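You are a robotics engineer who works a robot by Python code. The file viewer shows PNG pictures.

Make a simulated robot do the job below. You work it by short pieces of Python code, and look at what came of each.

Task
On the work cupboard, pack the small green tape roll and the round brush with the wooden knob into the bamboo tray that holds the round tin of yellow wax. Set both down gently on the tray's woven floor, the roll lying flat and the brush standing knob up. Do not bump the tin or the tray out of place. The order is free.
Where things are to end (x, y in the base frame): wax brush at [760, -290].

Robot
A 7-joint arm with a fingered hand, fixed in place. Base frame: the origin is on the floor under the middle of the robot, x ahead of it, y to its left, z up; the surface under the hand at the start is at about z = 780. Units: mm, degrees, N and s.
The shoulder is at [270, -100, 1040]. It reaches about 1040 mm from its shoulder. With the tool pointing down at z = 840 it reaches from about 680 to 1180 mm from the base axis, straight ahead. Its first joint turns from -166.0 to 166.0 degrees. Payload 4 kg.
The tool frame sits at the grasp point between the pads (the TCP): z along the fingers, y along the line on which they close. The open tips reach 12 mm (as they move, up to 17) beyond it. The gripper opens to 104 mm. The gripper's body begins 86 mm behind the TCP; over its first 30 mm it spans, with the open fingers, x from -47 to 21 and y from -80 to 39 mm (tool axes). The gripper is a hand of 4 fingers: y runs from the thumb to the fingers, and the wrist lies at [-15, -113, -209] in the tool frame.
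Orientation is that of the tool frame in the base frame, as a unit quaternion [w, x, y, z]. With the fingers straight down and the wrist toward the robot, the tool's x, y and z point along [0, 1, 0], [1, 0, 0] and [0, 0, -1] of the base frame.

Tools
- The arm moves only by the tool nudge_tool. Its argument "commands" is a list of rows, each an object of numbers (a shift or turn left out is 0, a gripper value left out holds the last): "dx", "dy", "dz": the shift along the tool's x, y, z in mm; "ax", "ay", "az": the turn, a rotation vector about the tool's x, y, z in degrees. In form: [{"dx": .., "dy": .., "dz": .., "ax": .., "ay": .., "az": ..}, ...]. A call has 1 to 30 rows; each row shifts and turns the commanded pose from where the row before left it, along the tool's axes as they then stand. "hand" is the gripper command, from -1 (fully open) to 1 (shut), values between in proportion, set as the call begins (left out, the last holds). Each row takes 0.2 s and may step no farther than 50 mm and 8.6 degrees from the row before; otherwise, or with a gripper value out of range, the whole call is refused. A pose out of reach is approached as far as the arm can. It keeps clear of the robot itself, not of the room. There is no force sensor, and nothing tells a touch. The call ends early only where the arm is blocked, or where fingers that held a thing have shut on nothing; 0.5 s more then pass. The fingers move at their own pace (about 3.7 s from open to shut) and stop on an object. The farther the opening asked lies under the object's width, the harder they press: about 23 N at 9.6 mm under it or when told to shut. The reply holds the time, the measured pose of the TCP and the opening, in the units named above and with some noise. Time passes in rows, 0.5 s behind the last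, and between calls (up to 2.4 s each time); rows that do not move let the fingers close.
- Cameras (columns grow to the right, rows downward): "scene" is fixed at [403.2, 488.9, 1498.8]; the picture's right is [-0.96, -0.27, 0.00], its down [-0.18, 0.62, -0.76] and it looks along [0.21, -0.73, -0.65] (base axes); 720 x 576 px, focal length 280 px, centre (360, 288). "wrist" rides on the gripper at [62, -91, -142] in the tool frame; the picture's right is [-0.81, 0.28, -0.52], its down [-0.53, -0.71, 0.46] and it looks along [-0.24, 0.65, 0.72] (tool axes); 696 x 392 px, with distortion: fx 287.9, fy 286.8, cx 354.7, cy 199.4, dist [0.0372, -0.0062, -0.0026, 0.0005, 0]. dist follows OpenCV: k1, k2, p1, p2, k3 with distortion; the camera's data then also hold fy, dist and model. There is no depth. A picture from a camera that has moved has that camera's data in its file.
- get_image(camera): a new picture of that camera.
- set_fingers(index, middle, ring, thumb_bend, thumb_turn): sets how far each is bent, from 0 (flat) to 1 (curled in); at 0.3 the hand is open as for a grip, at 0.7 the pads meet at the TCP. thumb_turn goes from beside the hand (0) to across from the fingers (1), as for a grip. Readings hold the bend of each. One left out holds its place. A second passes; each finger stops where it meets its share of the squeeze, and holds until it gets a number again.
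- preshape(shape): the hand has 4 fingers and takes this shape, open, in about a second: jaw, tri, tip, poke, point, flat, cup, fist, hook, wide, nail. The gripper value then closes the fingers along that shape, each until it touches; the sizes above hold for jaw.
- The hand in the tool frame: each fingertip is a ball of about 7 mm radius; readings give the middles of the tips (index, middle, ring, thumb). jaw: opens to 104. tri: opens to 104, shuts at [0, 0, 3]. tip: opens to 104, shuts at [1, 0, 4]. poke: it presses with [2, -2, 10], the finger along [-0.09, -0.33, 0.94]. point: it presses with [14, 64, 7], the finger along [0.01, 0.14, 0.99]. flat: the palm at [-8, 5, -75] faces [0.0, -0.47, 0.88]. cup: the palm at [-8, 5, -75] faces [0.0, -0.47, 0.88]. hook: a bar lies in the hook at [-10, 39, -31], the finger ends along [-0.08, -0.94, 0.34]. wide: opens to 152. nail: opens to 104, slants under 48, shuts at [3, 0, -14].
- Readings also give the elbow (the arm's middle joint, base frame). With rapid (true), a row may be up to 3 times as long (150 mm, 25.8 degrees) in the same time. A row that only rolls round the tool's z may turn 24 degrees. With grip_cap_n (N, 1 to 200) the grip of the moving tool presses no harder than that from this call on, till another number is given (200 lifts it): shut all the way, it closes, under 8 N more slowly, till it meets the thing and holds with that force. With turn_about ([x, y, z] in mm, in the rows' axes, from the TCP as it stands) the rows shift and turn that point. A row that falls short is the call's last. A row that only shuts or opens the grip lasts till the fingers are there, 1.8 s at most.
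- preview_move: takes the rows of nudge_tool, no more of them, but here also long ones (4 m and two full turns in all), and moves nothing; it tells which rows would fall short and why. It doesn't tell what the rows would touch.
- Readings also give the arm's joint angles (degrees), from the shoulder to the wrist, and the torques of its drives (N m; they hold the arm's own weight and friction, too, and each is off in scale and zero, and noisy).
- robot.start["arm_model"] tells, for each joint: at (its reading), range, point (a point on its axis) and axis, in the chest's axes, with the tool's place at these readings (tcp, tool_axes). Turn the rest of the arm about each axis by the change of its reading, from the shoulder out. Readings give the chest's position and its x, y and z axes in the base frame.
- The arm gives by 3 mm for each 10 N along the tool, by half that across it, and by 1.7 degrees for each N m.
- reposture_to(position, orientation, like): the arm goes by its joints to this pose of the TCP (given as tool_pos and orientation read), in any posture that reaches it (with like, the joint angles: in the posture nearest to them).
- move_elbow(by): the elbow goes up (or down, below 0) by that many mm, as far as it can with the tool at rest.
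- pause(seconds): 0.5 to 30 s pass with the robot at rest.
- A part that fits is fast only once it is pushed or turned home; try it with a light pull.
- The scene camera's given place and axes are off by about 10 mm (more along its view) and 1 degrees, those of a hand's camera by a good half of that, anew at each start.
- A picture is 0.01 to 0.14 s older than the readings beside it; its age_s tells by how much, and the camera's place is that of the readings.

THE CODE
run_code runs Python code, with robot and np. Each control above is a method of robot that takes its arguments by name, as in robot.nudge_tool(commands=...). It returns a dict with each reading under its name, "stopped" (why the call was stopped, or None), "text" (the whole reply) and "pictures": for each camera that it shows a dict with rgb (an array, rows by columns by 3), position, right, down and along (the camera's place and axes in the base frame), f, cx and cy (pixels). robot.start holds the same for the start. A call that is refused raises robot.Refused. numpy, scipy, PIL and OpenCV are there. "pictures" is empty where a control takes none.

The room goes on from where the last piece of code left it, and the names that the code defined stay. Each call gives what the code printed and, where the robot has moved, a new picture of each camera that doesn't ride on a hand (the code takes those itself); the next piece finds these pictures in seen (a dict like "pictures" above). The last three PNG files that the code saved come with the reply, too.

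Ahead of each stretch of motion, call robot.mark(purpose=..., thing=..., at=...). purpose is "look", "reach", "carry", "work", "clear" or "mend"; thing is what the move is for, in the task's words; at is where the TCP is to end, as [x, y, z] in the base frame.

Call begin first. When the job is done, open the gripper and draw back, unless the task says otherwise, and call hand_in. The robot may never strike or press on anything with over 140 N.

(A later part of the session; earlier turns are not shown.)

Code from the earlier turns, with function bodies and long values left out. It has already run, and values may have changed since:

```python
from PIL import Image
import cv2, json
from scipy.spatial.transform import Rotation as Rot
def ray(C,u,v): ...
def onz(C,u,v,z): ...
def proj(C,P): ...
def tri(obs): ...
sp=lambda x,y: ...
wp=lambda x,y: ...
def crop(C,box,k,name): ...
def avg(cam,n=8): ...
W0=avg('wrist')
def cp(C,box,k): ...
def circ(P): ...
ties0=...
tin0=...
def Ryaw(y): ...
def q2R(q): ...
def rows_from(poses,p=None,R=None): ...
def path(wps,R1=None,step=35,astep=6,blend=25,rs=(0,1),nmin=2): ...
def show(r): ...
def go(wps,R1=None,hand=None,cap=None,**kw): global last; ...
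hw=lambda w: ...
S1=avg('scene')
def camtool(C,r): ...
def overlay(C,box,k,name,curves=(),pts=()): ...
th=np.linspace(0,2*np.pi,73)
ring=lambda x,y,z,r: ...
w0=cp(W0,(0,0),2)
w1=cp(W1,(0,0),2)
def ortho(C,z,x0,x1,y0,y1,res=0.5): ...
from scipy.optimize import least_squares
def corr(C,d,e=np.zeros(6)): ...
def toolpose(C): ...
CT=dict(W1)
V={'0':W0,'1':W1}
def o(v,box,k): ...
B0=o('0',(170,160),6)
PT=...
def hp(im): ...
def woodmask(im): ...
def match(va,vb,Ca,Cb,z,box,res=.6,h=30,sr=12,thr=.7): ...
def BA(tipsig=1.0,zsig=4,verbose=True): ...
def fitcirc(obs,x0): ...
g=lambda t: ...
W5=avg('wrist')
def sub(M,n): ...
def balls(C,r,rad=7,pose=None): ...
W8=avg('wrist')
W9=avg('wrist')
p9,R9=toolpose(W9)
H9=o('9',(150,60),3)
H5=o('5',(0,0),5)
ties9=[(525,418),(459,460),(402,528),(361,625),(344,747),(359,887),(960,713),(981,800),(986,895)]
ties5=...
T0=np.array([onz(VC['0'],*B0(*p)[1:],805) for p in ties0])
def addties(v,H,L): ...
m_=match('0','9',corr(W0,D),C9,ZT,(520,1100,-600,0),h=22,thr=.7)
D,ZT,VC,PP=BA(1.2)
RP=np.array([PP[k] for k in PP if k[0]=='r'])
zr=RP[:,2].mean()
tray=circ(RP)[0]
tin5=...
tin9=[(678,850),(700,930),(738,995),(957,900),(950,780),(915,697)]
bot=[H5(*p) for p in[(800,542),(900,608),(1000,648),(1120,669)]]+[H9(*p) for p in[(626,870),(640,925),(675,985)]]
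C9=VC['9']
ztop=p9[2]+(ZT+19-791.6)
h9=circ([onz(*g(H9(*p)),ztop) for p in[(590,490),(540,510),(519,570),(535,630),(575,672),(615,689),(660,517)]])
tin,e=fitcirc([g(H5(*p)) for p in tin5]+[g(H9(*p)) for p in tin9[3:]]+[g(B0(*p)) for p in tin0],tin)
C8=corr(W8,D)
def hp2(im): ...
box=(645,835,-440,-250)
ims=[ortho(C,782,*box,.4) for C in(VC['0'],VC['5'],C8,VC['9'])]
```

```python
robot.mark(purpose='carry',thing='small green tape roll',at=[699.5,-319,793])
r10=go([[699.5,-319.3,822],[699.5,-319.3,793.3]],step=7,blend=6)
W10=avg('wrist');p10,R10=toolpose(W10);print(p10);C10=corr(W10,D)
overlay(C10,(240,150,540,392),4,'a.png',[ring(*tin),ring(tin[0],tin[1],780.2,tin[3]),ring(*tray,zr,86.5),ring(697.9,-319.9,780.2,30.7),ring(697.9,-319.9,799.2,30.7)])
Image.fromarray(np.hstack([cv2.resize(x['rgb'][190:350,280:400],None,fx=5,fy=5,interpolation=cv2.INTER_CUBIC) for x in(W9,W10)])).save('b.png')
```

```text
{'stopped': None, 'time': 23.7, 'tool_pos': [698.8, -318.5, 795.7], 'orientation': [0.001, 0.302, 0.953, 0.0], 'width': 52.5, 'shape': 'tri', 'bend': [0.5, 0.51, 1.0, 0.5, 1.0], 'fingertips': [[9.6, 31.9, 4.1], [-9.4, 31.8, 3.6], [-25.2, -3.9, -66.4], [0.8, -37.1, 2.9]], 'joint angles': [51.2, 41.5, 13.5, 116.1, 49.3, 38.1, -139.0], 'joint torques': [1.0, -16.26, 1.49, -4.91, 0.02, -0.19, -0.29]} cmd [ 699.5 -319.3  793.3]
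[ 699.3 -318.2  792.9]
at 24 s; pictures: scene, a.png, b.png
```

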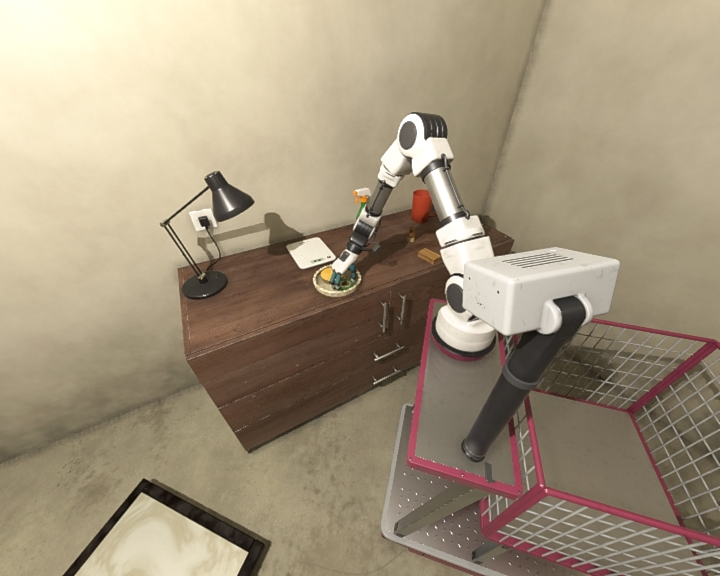

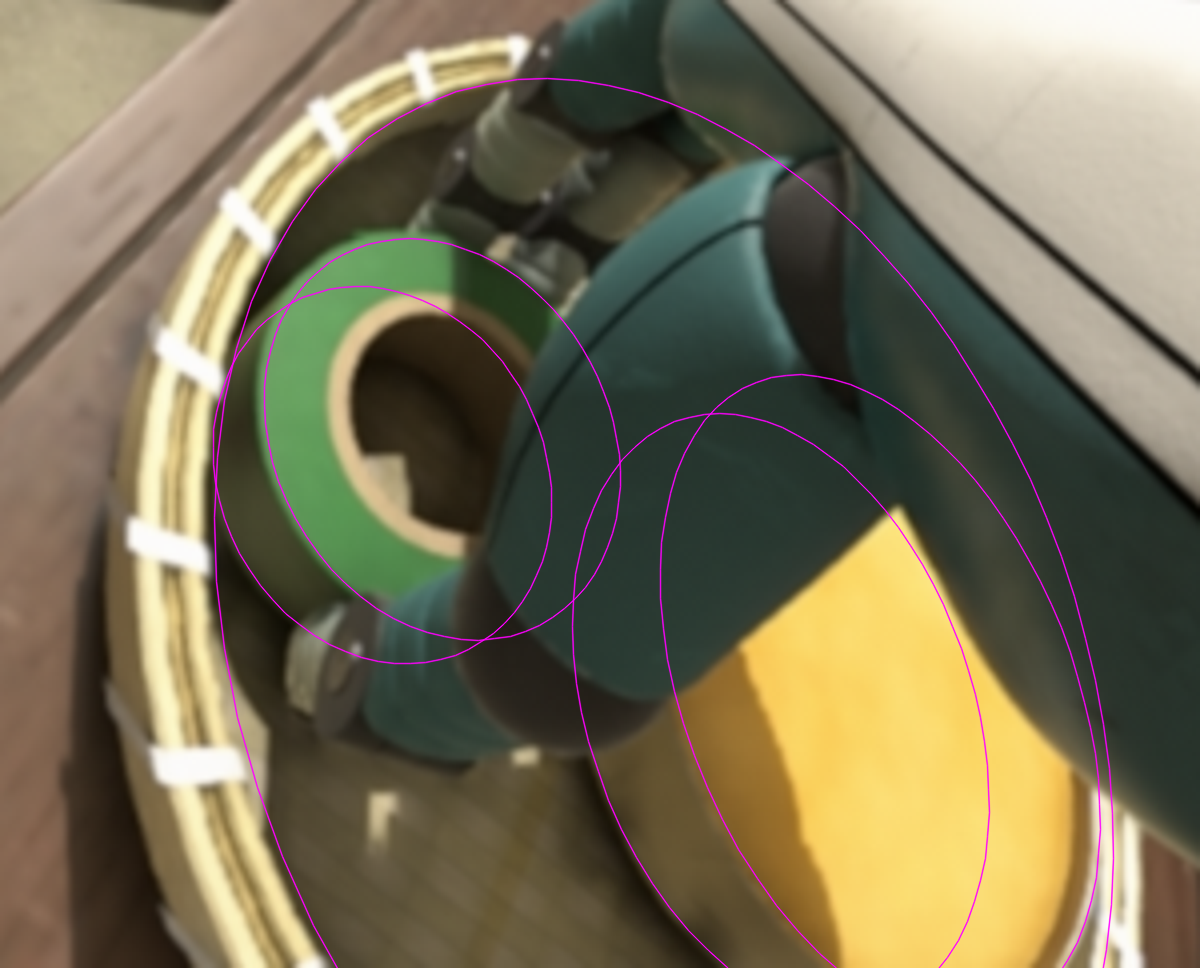

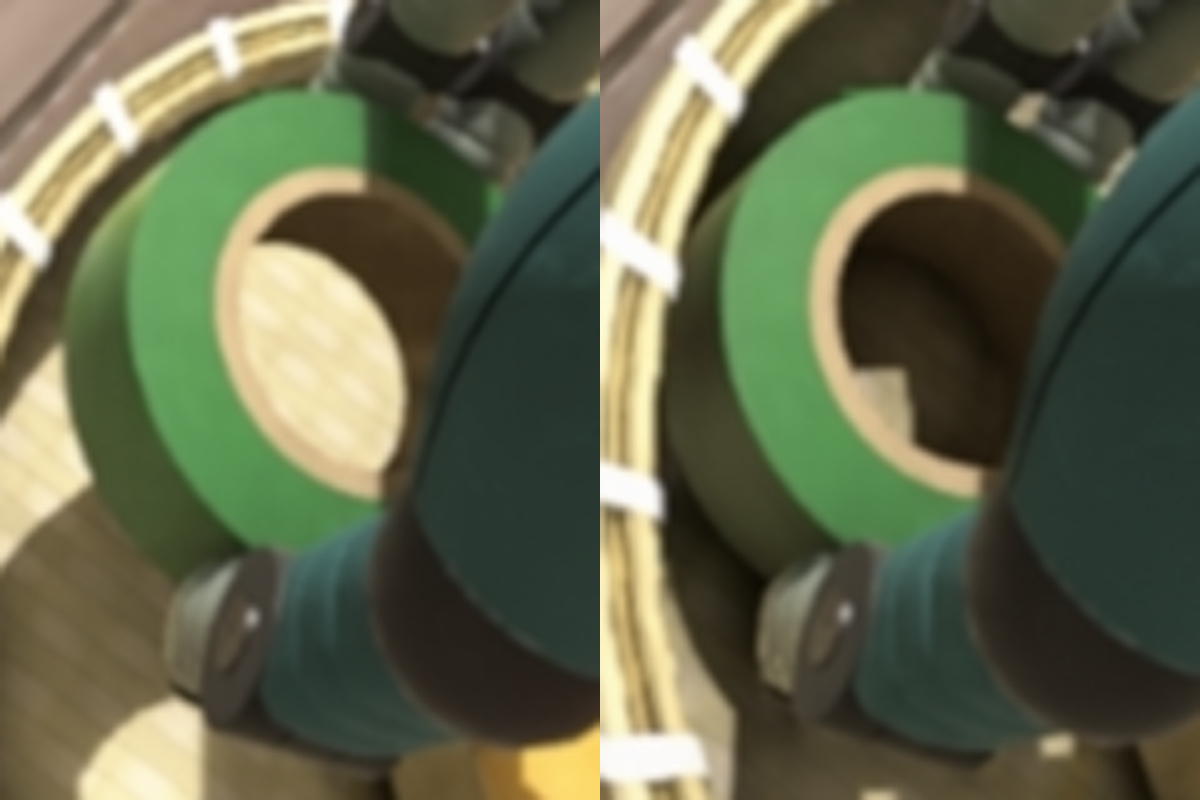

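```python
robot.mark(purpose='clear',thing='small green tape roll',at=[699.5,-319,850])
r11=robot.nudge_tool(commands=[{}],hand=hw(69));show(r11)
W11=avg('wrist');p11,R11=toolpose(W11);print(p11);C11=corr(W11,D)
overlay(C11,(240,150,540,392),4,'a.png',[ring(*tray,zr,86.5),ring(697.9,-319.9,799.2,30.7)])
sc=[(np.r_[tin[:2],801],sp(316,624)[1:]),(PP['tape']+[1,0,0],sp(513,422)[1:]),((PP['d1']+PP['d2']+PP['d3']+PP['d4'])/4,sp(225,543)[1:]),(tri([(VC['0'],*w0(707,461)[1:]),(VC['1'],*w1(466,164)[1:])])[0],sp(293,521)[1:])]
s_=least_squares(lambda d:np.r_[d[:3]/8,d[3:]/.7,((proj(corr(S1,d),np.array([p for p,_ in sc]))-[u for _,u in sc])/.3).ravel()],np.zeros(6));DS=s_.x;print(DS,s_.fun)
SC=corr(S1,DS)
crop(S1,(398,220,428,248),32,'b.png')
Q=cp(SC,(280,170),6)
print('brush front',onz(*Q(785,433),ZT),'sides',onz(*Q(762,420),ZT),onz(*Q(806,424),ZT),[onz(*Q(793,349),z) for z in(840,850,860)])
print('block',[onz(*Q(*p),800) for p in[(828,492),(873,467),(965,515),(922,542)]],'mug',onz(*Q(840,317),ZT))
```

```text
{'stopped': None, 'time': 25.0, 'tool_pos': [698.6, -318.8, 795.2], 'orientation': [0.001, 0.301, 0.954, 0.001], 'width': 69.6, 'shape': 'tri', 'bend': [0.43, 0.42, 0.95, 0.43, 0.99], 'fingertips': [[9.6, 42.1, 3.2], [-9.3, 44.9, 3.1], [-25.6, -7.1, -55.7], [-0.3, -45.1, 3.0]], 'joint angles': [51.4, 41.6, 13.6, 116.1, 49.4, 38.0, -139.2], 'joint torques': [-0.68, -17.36, 1.84, -5.11, 0.1, 0.3, -0.24]} cmd [ 699.5 -319.3  793.3]
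[ 699.1 -318.2  793.6]
[-3.1 -0.6 -1.2  0.2 -0.1 -0.2] [-0.4 -0.1 -0.2  0.2 -0.1 -0.3 -0.4 -0.4  0.2 -0.4 -0.1  0.2  0.3  0.5]
brush front [ 499.  -749.3  778.7] sides [ 520.5 -765.   778.7] [ 484.2 -768.7  778.7] [array([ 503.9, -778.9,  840. ]), array([ 502.4, -759.7,  850. ]), array([ 500.9, -740.5,  860. ])]
block [array([ 452.1, -634.6,  800. ]), array([ 422.7, -680.6,  800. ]), array([ 349.2, -631.4,  800. ]), array([ 377.2, -586. ,  800. ])] mug [ 479.9 -970.8  778.7]
at 25 s; pictures: scene, a.png, b.png
```

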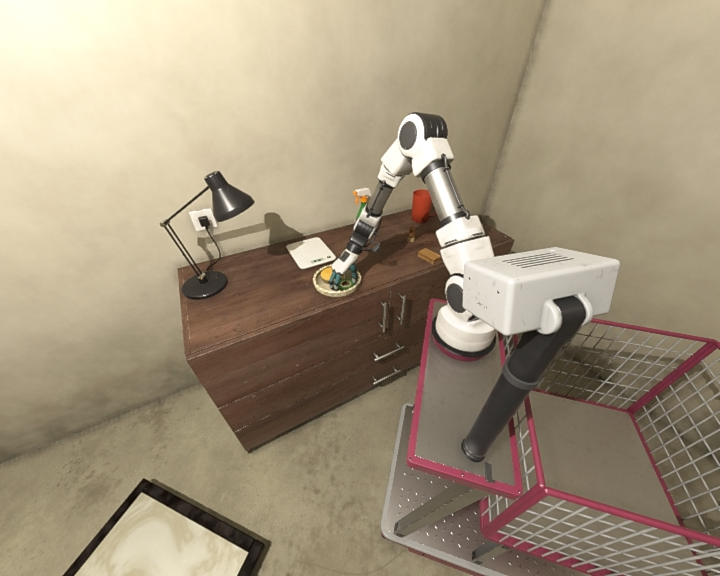

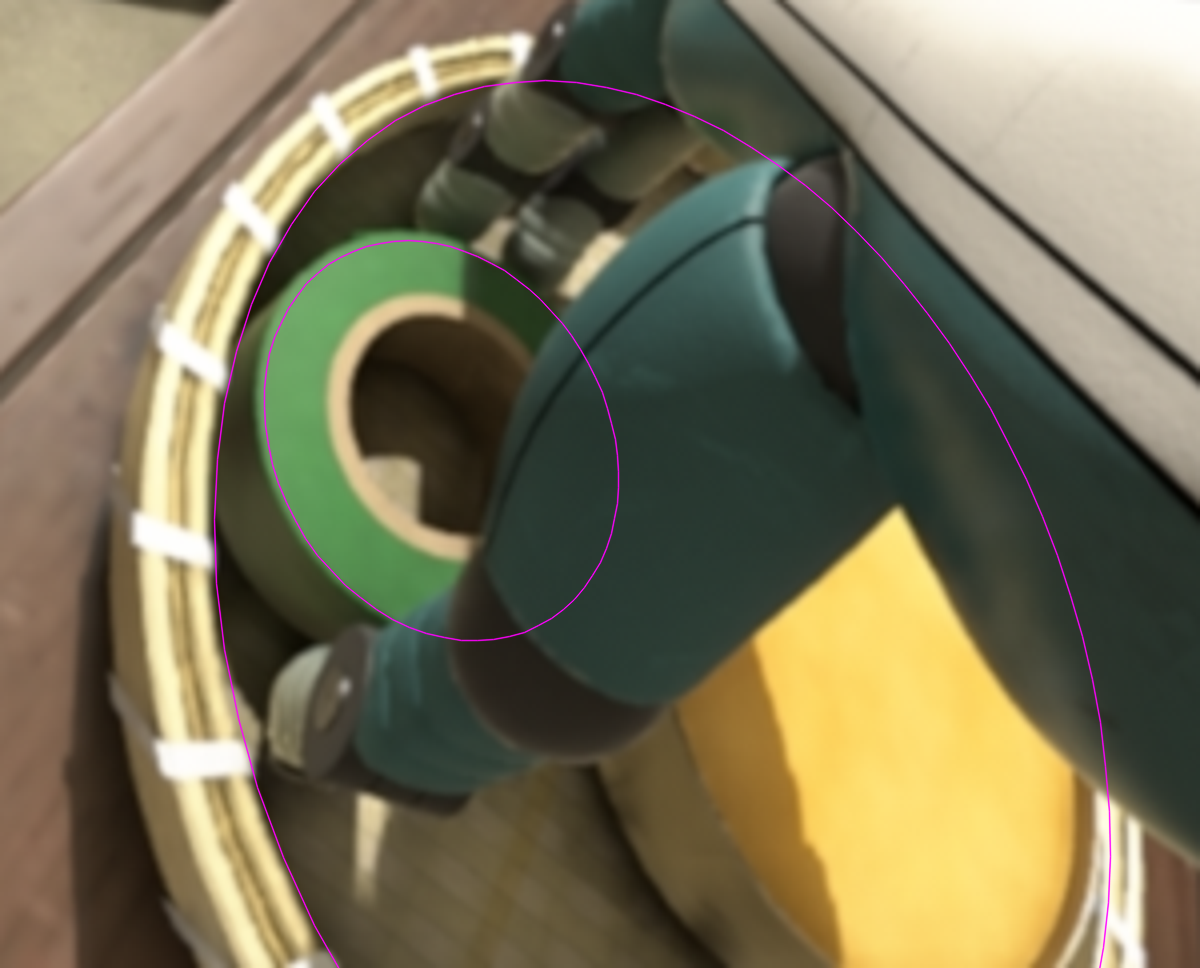

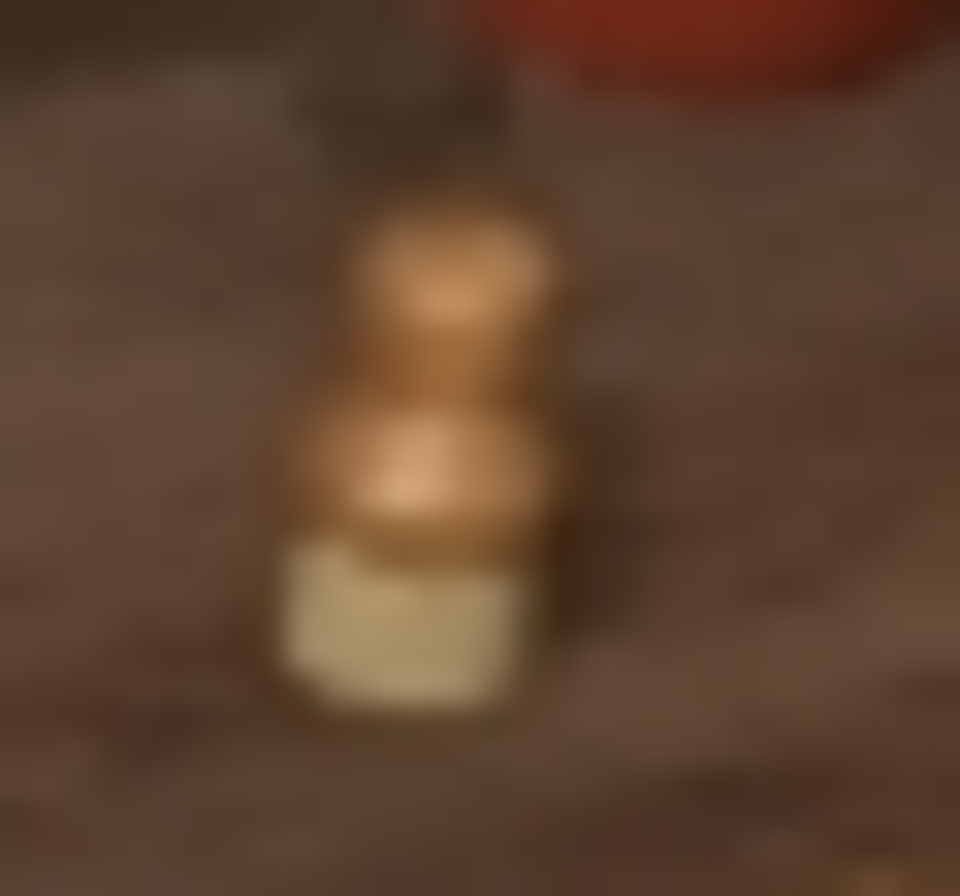

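```python
r12=go([[700.2,-321.3,799],[700.2,-321.3,835]],step=16,blend=3)
W12=avg('wrist');C12=corr(W12,D)
robot.mark(purpose='reach',thing='round brush with the wooden knob',at=[501,-767,836])
r13=go([[690,-345,885],[520,-725,905],[503,-763,888]],Ryaw(-15),step=48,astep=7.5,blend=40)
W13=avg('wrist');p13,R13=toolpose(W13);print(p13);C13=corr(W13,D);S13=avg('scene')
overlay(C12,(220,150,520,392),4,'a.png',[ring(*tray,zr,91.4),ring(697.9,-319.9,799.2,30.7),ring(*tin)])
crop(W13,(0,0,696,392),2,'b.png');crop(W13,(260,210,400,350),7,'c.png')
```

```text
{'stopped': None, 'time': 26.4, 'tool_pos': [700.4, -322.0, 833.6], 'orientation': [0.0, 0.301, 0.954, -0.001], 'width': 69.6, 'shape': 'tri', 'bend': [0.43, 0.43, 0.95, 0.44, 0.99], 'fingertips': [[9.2, 40.8, 3.9], [-8.9, 42.2, 3.2], [-25.6, -7.1, -55.7], [-0.5, -42.6, 3.0]], 'joint angles': [50.6, 36.7, 12.7, 116.0, 47.0, 41.9, -134.6], 'joint torques': [0.19, -17.23, 1.52, -7.28, 0.3, 0.59, -0.28]} cmd [ 700.2 -321.3  835. ]
{'stopped': None, 'time': 29.9, 'tool_pos': [502.8, -762.3, 887.1], 'orientation': [0.0, 0.793, 0.609, 0.002], 'width': 69.6, 'shape': 'tri', 'bend': [0.43, 0.43, 0.95, 0.44, 0.99], 'fingertips': [[9.2, 40.8, 3.9], [-8.9, 42.2, 3.2], [-25.6, -7.1, -55.7], [-0.5, -42.6, 3.0]], 'joint angles': [74.8, 47.0, -7.9, 81.7, 56.2, 49.1, -102.0], 'joint torques': [0.78, -22.91, 0.05, -10.59, 0.55, 0.01, -0.29]} cmd [ 503. -763.  888.]
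[ 502.7 -761.9  887.4]
at 30 s; pictures: scene, a.png, b.png, c.png
```

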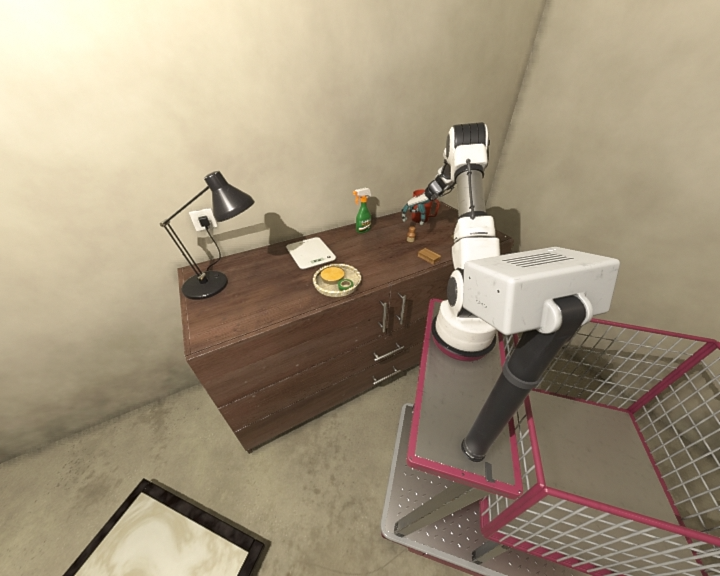

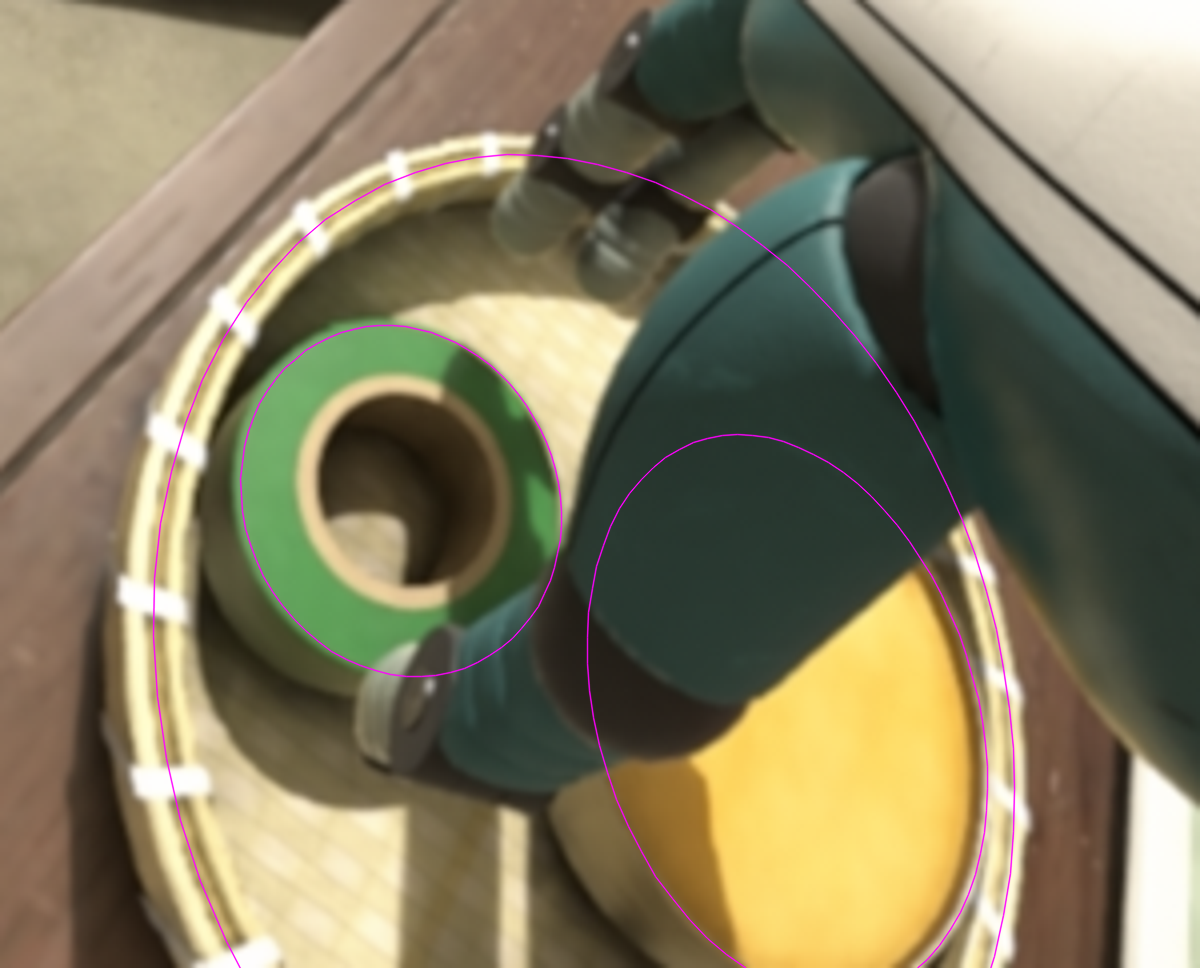

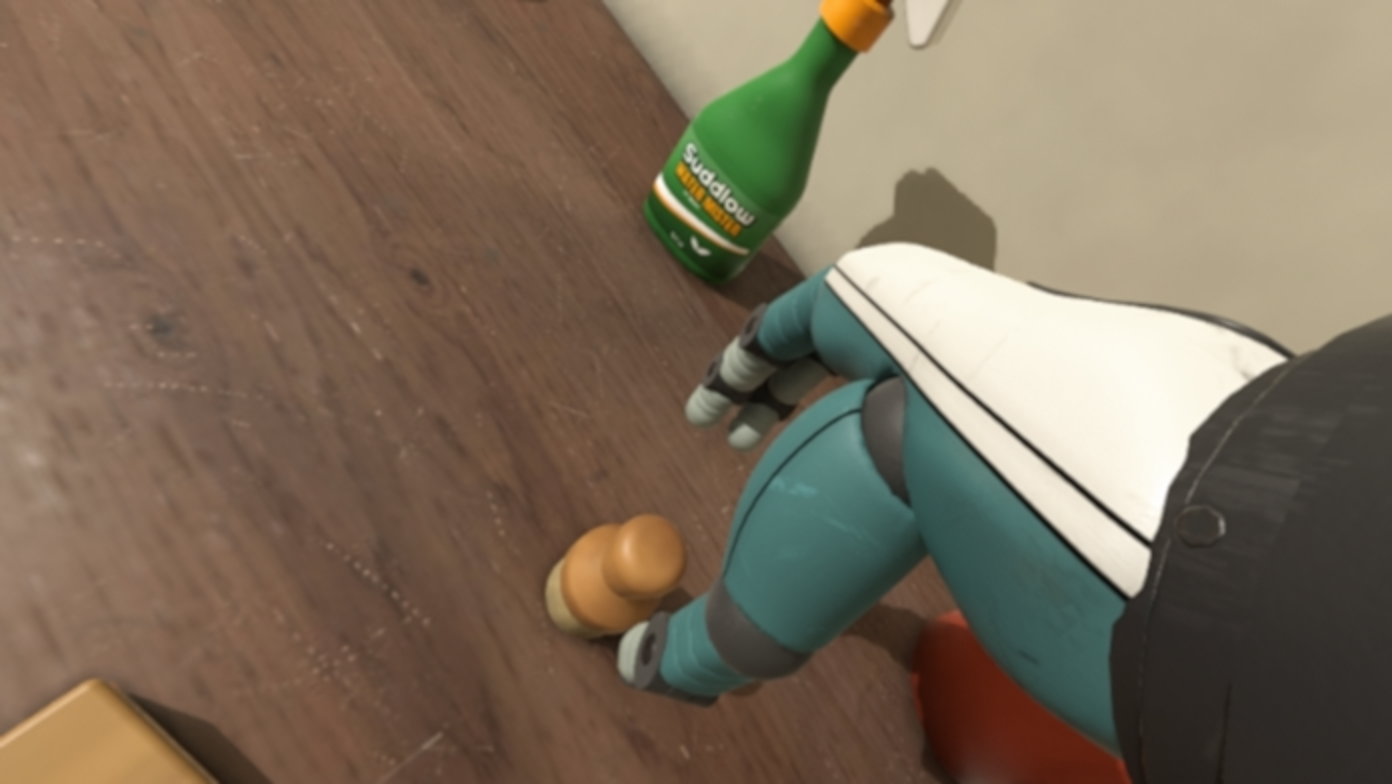

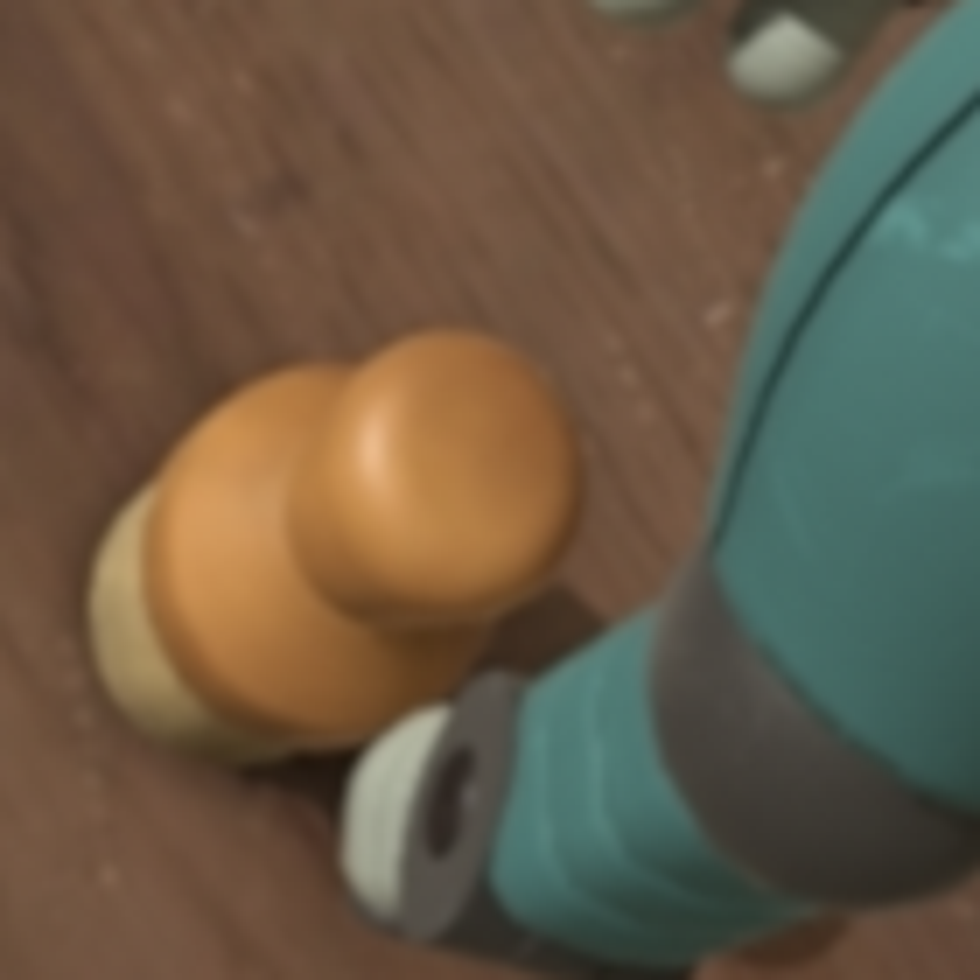

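```python
K=cp(C13,(260,210),7)
base=circ([onz(*K(*p),ZT) for p in[(105,545),(89,610),(100,680),(140,733),(190,758),(245,768)]]);print('base',base)
body=[(330,365),(250,383),(180,445),(143,550),(165,650),(230,720),(320,750),(490,640)]
knob=[(450,329),(530,360),(578,450),(565,540),(520,595),(380,350)]
for z in(800,805,810,815,820): print('body',z,circ([onz(*K(*p),z) for p in body]))
for z in(835,840,845,850): print('knob',z,circ([onz(*K(*p),z) for p in knob]))
for z in(825,830,835,840): print('knob low',z,circ([onz(*K(*p),z) for p in[(300,450),(285,510),(305,575),(350,615),(410,632)]]))
Qs=cp(SC,(398,220),32)
print(tri([K(436,478),Qs(450,285)]),tri([K(322,557),Qs(425,480)]))
```

```text
base (array([ 502.2, -767. ]), np.float64(18.7), np.float64(0.18))
body 800 (array([ 505.3, -770.8]), np.float64(23.1), np.float64(0.31))
body 805 (array([ 503.7, -768.9]), np.float64(22.6), np.float64(0.31))
body 810 (array([ 502.1, -767. ]), np.float64(22.1), np.float64(0.3))
body 815 (array([ 500.5, -765.1]), np.float64(21.6), np.float64(0.29))
body 820 (array([ 498.9, -763.1]), np.float64(21.1), np.float64(0.29))
knob 835 (array([ 506.7, -770.8]), np.float64(15.2), np.float64(0.24))
knob 840 (array([ 504.8, -768.5]), np.float64(14.8), np.float64(0.23))
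knob 845 (array([ 502.9, -766.3]), np.float64(14.4), np.float64(0.23))
knob 850 (array([ 501., -764.]), np.float64(14.1), np.float64(0.22))
knob low 825 (array([ 503.3, -768.1]), np.float64(13.0), np.float64(0.15))
knob low 830 (array([ 501.6, -766. ]), np.float64(12.7), np.float64(0.15))
knob low 835 (array([ 499.8, -763.9]), np.float64(12.4), np.float64(0.14))
knob low 840 (array([ 498.1, -761.9]), np.float64(12.1), np.float64(0.14))
(array([ 502.3, -764.8,  843.2]), [1.0, 1.0]) (array([ 502.4, -766.4,  809. ]), [0.8, 0.8])
at 30 s; pictures: none, as the robot has not moved
```

```python
robot.mark(purpose='reach',thing='round brush with the wooden knob',at=[501,-766,834])
r14=go([[501.3,-766.6,868],[501.3,-766.6,833.5]],hand=hw(46),step=16,blend=10)
W14=avg('wrist');p14,R14=toolpose(W14);print(p14);C14=corr(W14,D)
B=np.array([502.3,-766.5]);prof=[(ZT,18.7),(810,22.1),(828,12.8),(845,14.4)]
overlay(C14,(260,170,420,350),6,'a.png',[ring(*B,*q) for q in prof]+balls(C14,r14,pose=(p14,R14)))
```

```text
{'stopped': None, 'time': 31.5, 'tool_pos': [501.8, -766.9, 834.3], 'orientation': [0.0, 0.792, 0.61, 0.001], 'width': 45.0, 'shape': 'tri', 'bend': [0.52, 0.52, 0.95, 0.53, 1.0], 'fingertips': [[8.4, 30.2, 3.9], [-9.0, 30.4, 4.3], [-25.5, -6.7, -55.6], [0.7, -30.8, 2.9]], 'joint angles': [75.6, 51.8, -7.0, 81.3, 59.4, 46.3, -106.9], 'joint torques': [0.97, -23.51, -0.17, -9.98, 0.52, 0.11, -0.29]} cmd [ 501.3 -766.6  833.5]
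[ 499.5 -765.8  832.9]
at 32 s; pictures: scene, a.png
```

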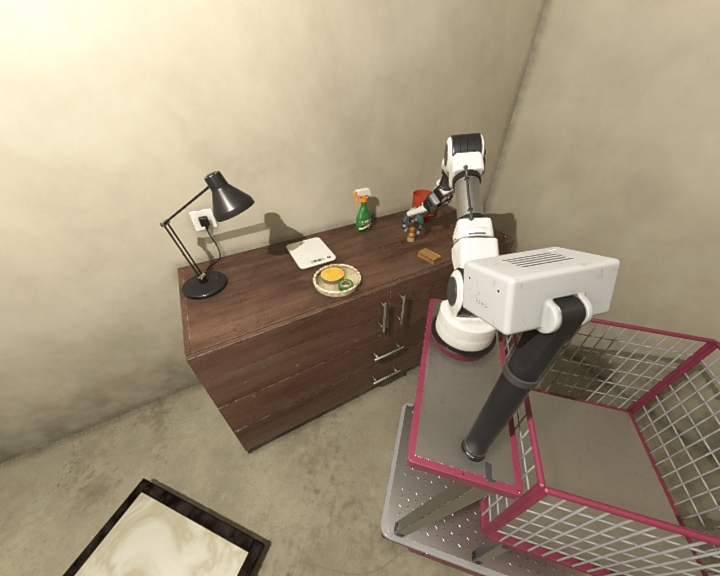

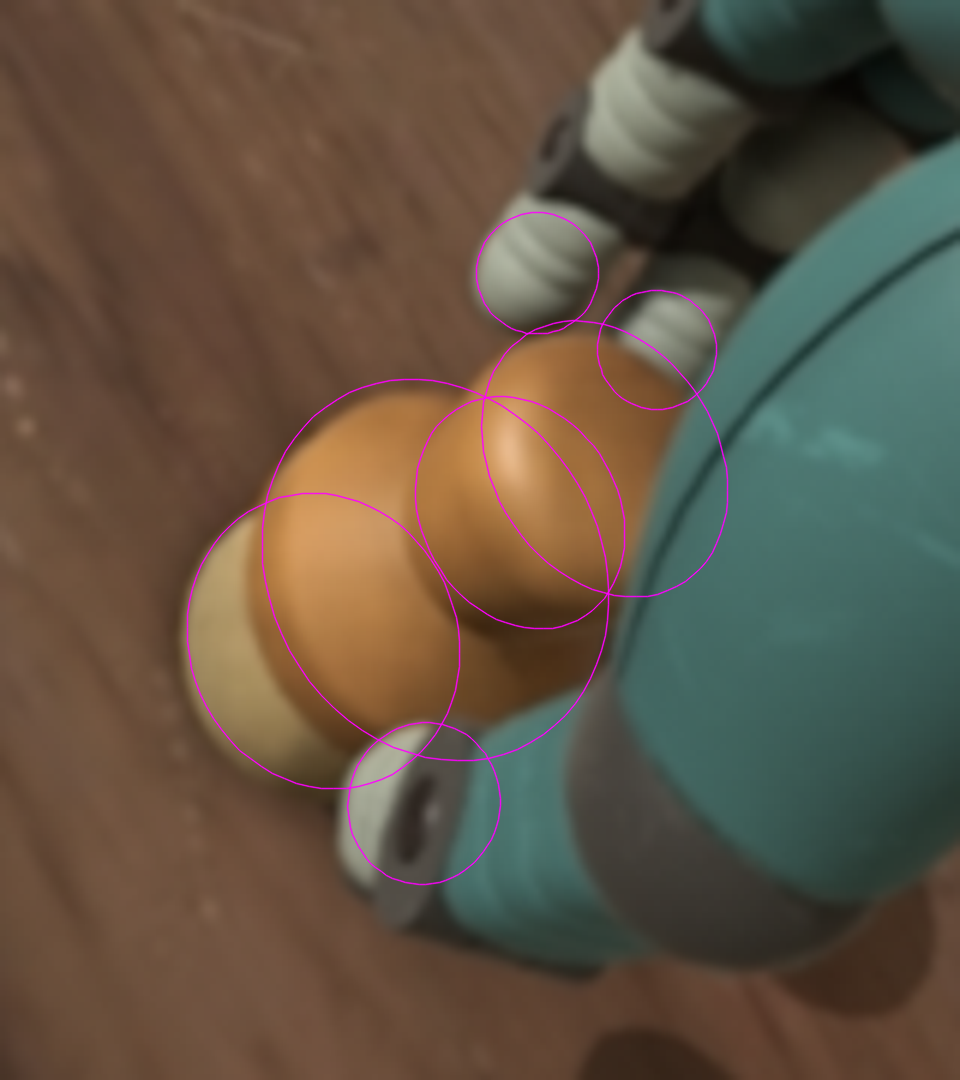

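```python
r15=robot.nudge_tool(commands=[{},{}],hand=1,grip_cap_n=7);show(r15)
W15=avg('wrist');p15,R15=toolpose(W15);print(p15);C15=corr(W15,D)
overlay(C15,(260,170,420,350),6,'a.png',[ring(*B,*q) for q in prof]+balls(C15,r15,pose=(p15,R15)))
S15=avg('scene');crop(S15,(385,195,445,255),14,'b.png')
```

```text
{'stopped': None, 'time': 33.6, 'tool_pos': [502.0, -766.9, 834.8], 'orientation': [0.001, 0.792, 0.61, 0.002], 'width': 18.3, 'shape': 'tri', 'bend': [0.63, 0.63, 1.0, 0.63, 1.0], 'fingertips': [[9.0, 15.7, 4.5], [-9.6, 16.6, 4.1], [-24.6, -7.4, -62.8], [-0.2, -17.0, 2.9]], 'joint angles': [75.6, 51.7, -7.0, 81.3, 59.4, 46.3, -107.0], 'joint torques': [0.53, -23.51, -0.29, -9.97, 0.4, 0.23, -0.24]} cmd [ 501.3 -766.6  833.5]
[ 499.7 -765.8  833.4]
at 34 s; pictures: scene, a.png, b.png
```

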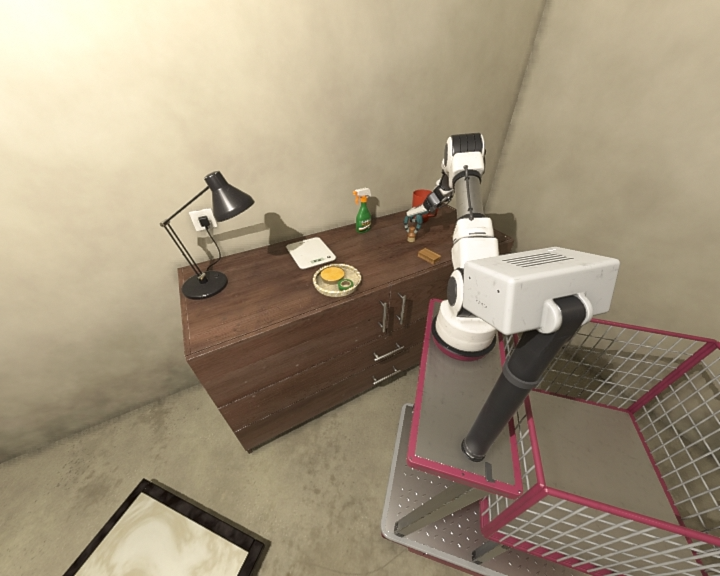

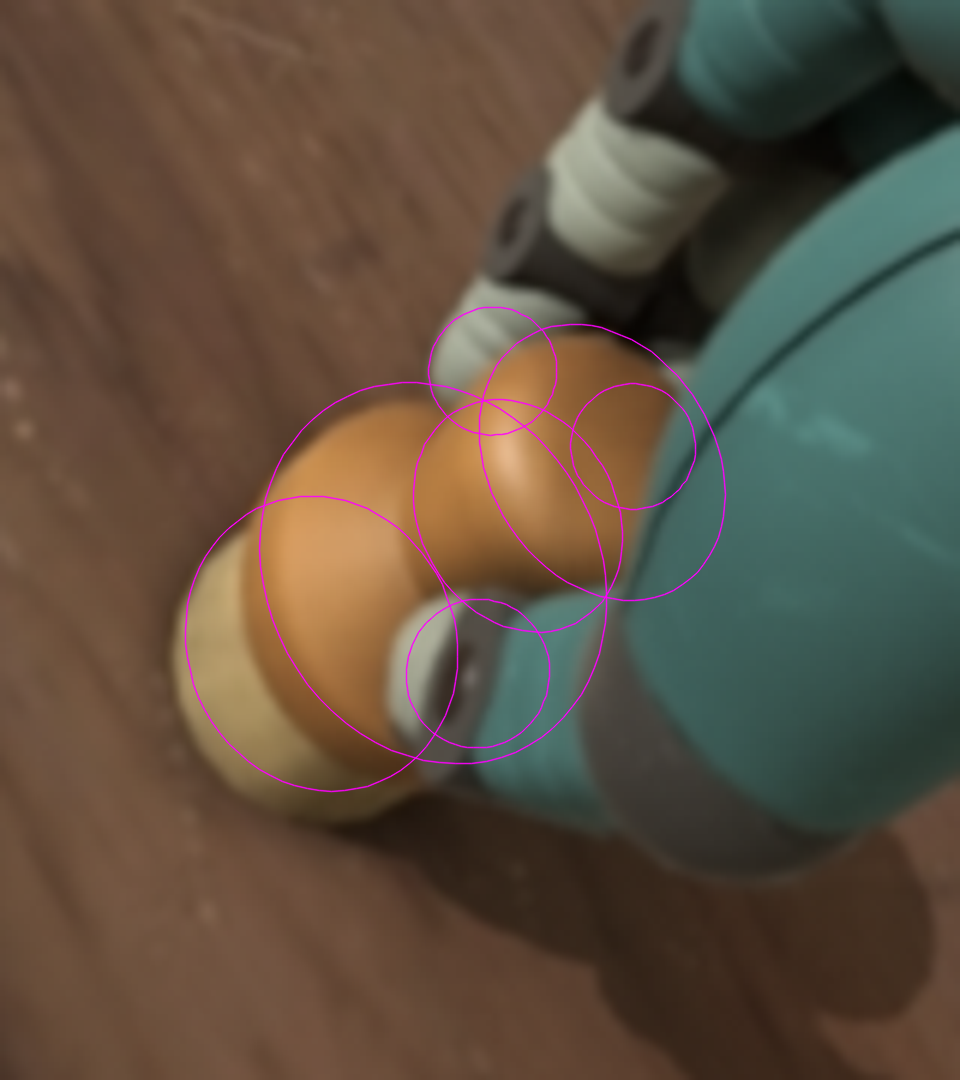

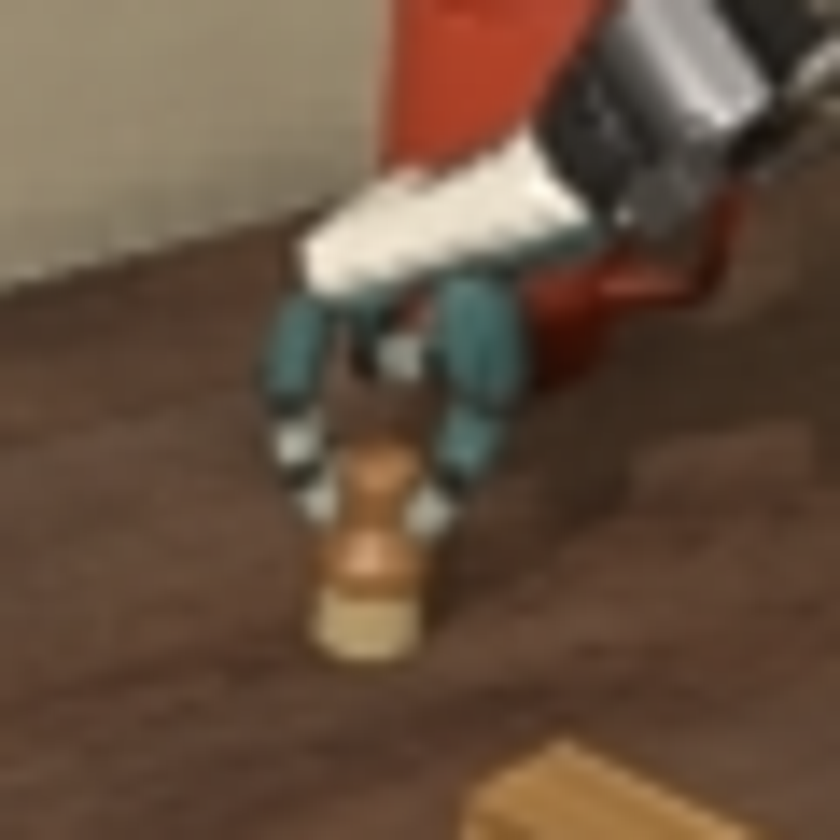

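```python
robot.mark(purpose='carry',thing='round brush with the wooden knob',at=[760,-290,836])
r16=go([[501.3,-766.6,850],[630,-530,880],[760,-289,876]],Ryaw(15),step=36,blend=40)
W16=avg('wrist');p16,R16=toolpose(W16);print(p16);C16=corr(W16,D)
overlay(C16,(170,130,470,392),4,'a.png',[ring(*tray,zr,91.4),ring(697.4,-319,799.2,30.7),ring(*tin),ring(760,-290,780.2,19)])
crop(W16,(260,170,420,350),6,'b.png')
S16=avg('scene');crop(S16,(300,235,370,305),13,'c.png')
```

```text
{'stopped': None, 'time': 38.8, 'tool_pos': [760.4, -288.8, 875.7], 'orientation': [0.001, 0.609, 0.793, 0.003], 'width': 17.7, 'shape': 'tri', 'bend': [0.63, 0.63, 1.0, 0.63, 1.0], 'fingertips': [[9.0, 15.7, 4.5], [-8.7, 15.9, 3.8], [-25.3, -5.3, -65.5], [-0.2, -17.0, 2.9]], 'joint angles': [48.2, 28.9, 20.3, 123.9, 83.1, 17.1, -126.2], 'joint torques': [0.98, -15.81, 2.01, -7.99, 0.17, 0.51, -0.23]} cmd [ 760. -289.  876.]
[ 759.2 -289.1  874.5]
at 39 s; pictures: scene, a.png, b.png, c.png
```

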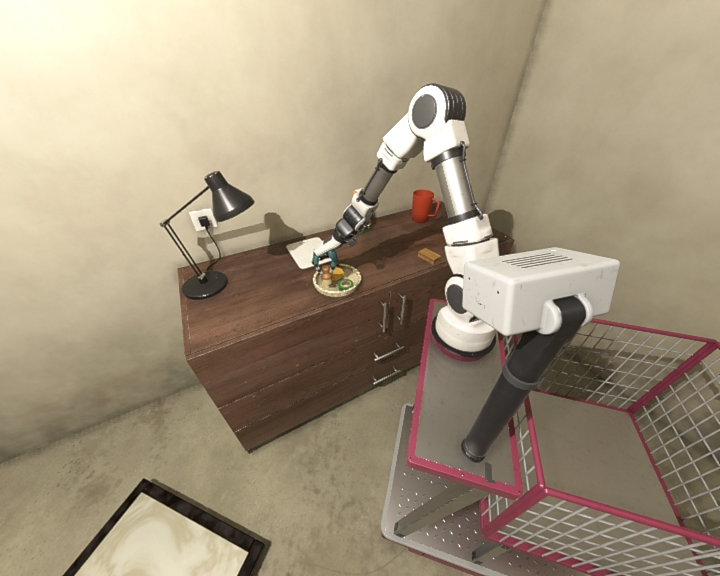

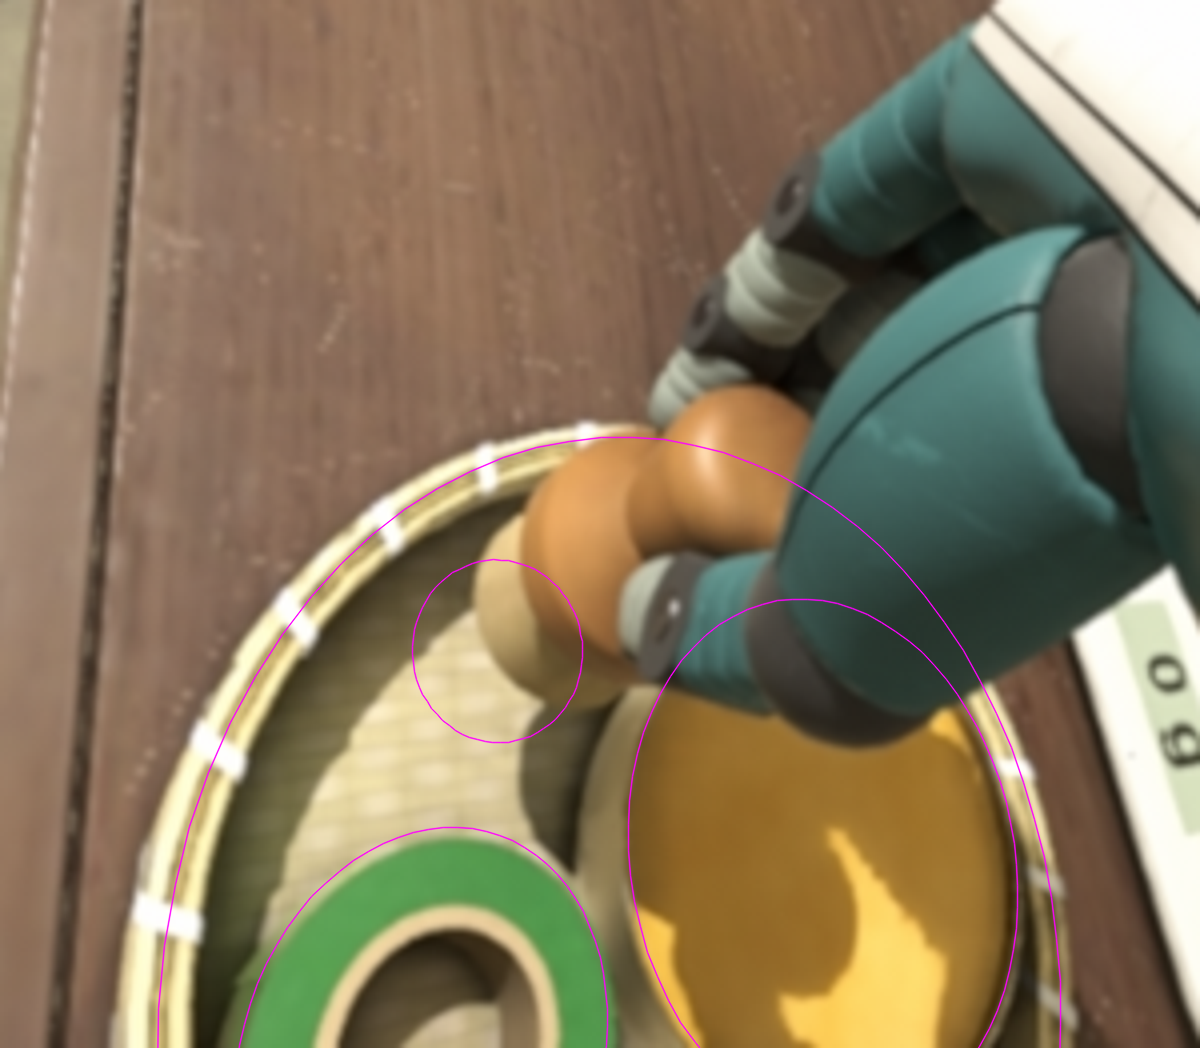

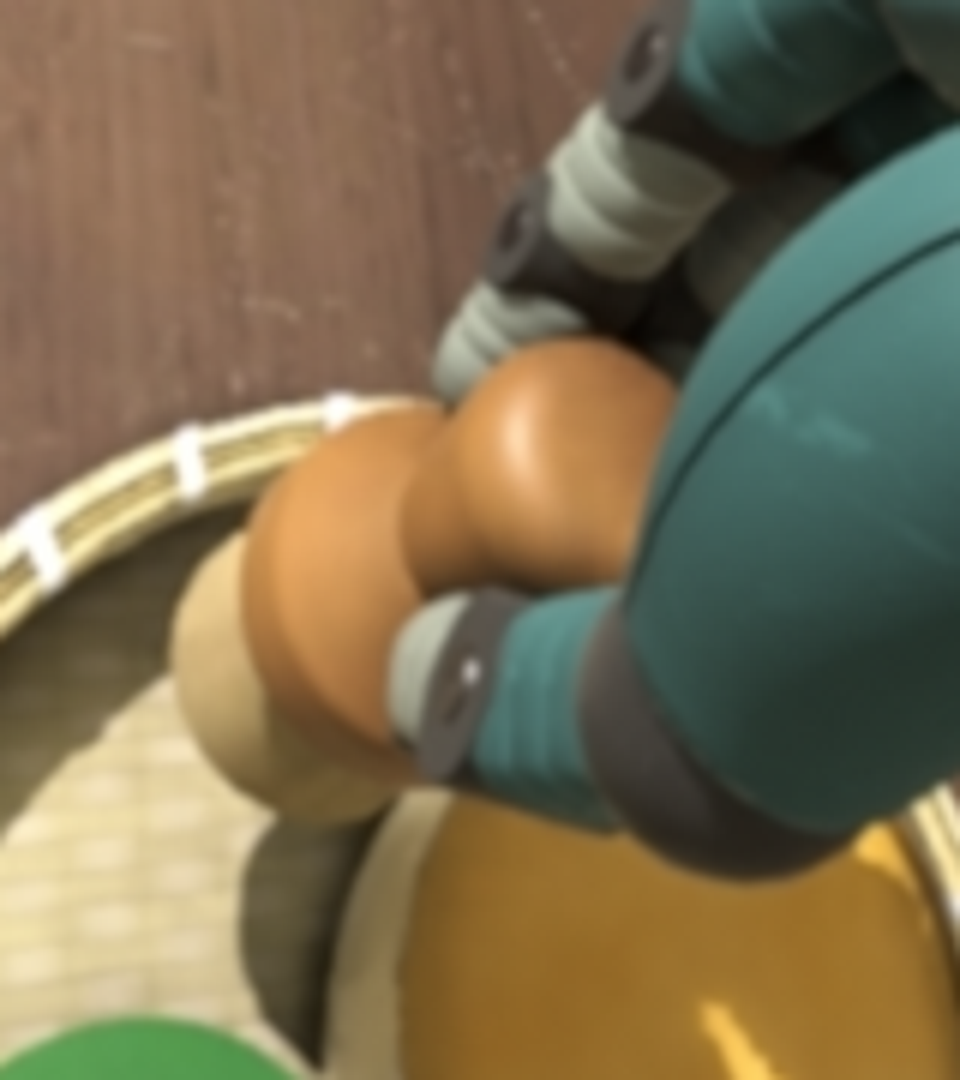

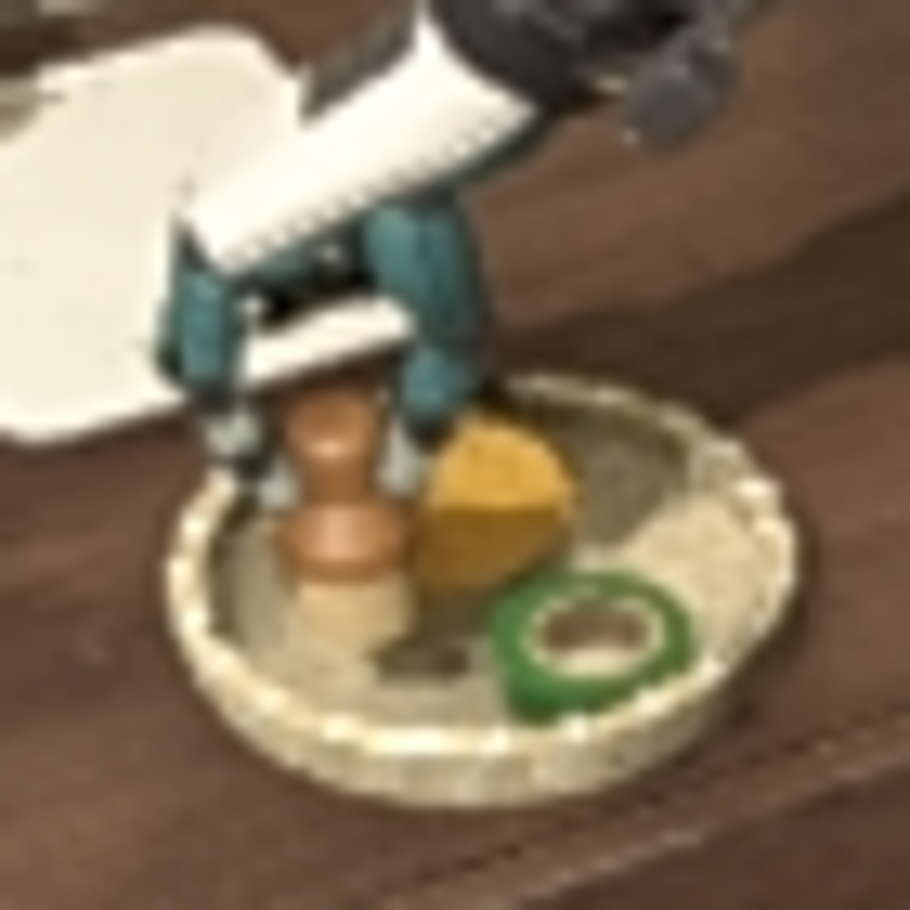

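```python
CTc=corr(CT,D);L=cp(CTc,(260,170),6)
def ringpts(c_,ax,r):
    u=np.cross(ax,[1,0,0]);u/=np.linalg.norm(u);v=np.cross(ax,u);return c_+r*(np.outer(np.cos(th),u)+np.outer(np.sin(th),v))
def rad(t,c_,ax):
    d=ray(*t);P=t[0]['position']+d*((c_-t[0]['position'])@ax)/(d@ax);return np.linalg.norm(P-c_)
hz=833.6-ZT
b14=[(215,540),(180,640),(205,725),(260,778)];b16=[(205,572),(171,660),(195,742),(250,800),(325,826),(380,812)]
c14=least_squares(lambda x:[rad(L(*p),np.r_[x,hz],np.array([0,0,1.]))-18.7 for p in b14],[0,0]).x;print(c14)
kn=np.r_[c14,833.6-843]
def ax_(x): a_=np.r_[x,1];return a_/np.linalg.norm(a_)
s_=least_squares(lambda x:[rad(L(*p),kn+ax_(x)*(843-ZT),ax_(x))-18.7 for p in b16],[0,0]);axb=ax_(s_.x);cb=kn+axb*(843-ZT)
print(np.degrees(s_.x),cb,s_.fun)
CTc['rgb']=W16['rgb'];overlay(CTc,(260,170,420,350),5,'a.png',[ringpts(kn+axb*(843-z),axb,r) for z,r in[(ZT,18.7),(808,22),(843,14.5)]])
CTc['rgb']=W14['rgb'];overlay(CTc,(260,170,420,350),5,'b.png',[ringpts(kn+np.array([0,0,843-z]),np.array([0,0,1.]),r) for z,r in[(ZT,18.7),(808,22),(843,14.5)]])
T=np.array([760,-290]);print('gaps',np.linalg.norm(T-tin[:2])-50-22,86.5-np.linalg.norm(T-tray)-22,np.linalg.norm(T-[697,-319])-31-22)
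Rfix=Rot.align_vectors([[0,0,1]],[axb])[0].as_matrix();Rp=Ryaw(15)@Rfix
tgt=np.r_[T,780.5]-Rp@cb;print(tgt,Rp@axb)
print(robot.preview_move(commands=rows_from([(tgt+[0,0,28],Rp),(tgt,Rp)]))['text'])
```

```text
[0.3 1.9]
[-0.7 -3.2] [-0.4 -1.7 54.8] [-0.1  0.3 -0.1 -0.3  0.1  0.1]
gaps 6.000542889785223 6.535752128731623 16.354163537598808
[ 758.8 -290.5  835.3] [ 0.  0. -1.]
every row is in reach
fingertips at the last pose, as now bent (base frame): [[772.0, -278.0, 831.0], [777.0, -295.0, 831.0], [757.0, -318.0, 899.0], [742.0, -295.0, 830.0]]
at 39 s; pictures: scene, a.png, b.png
```

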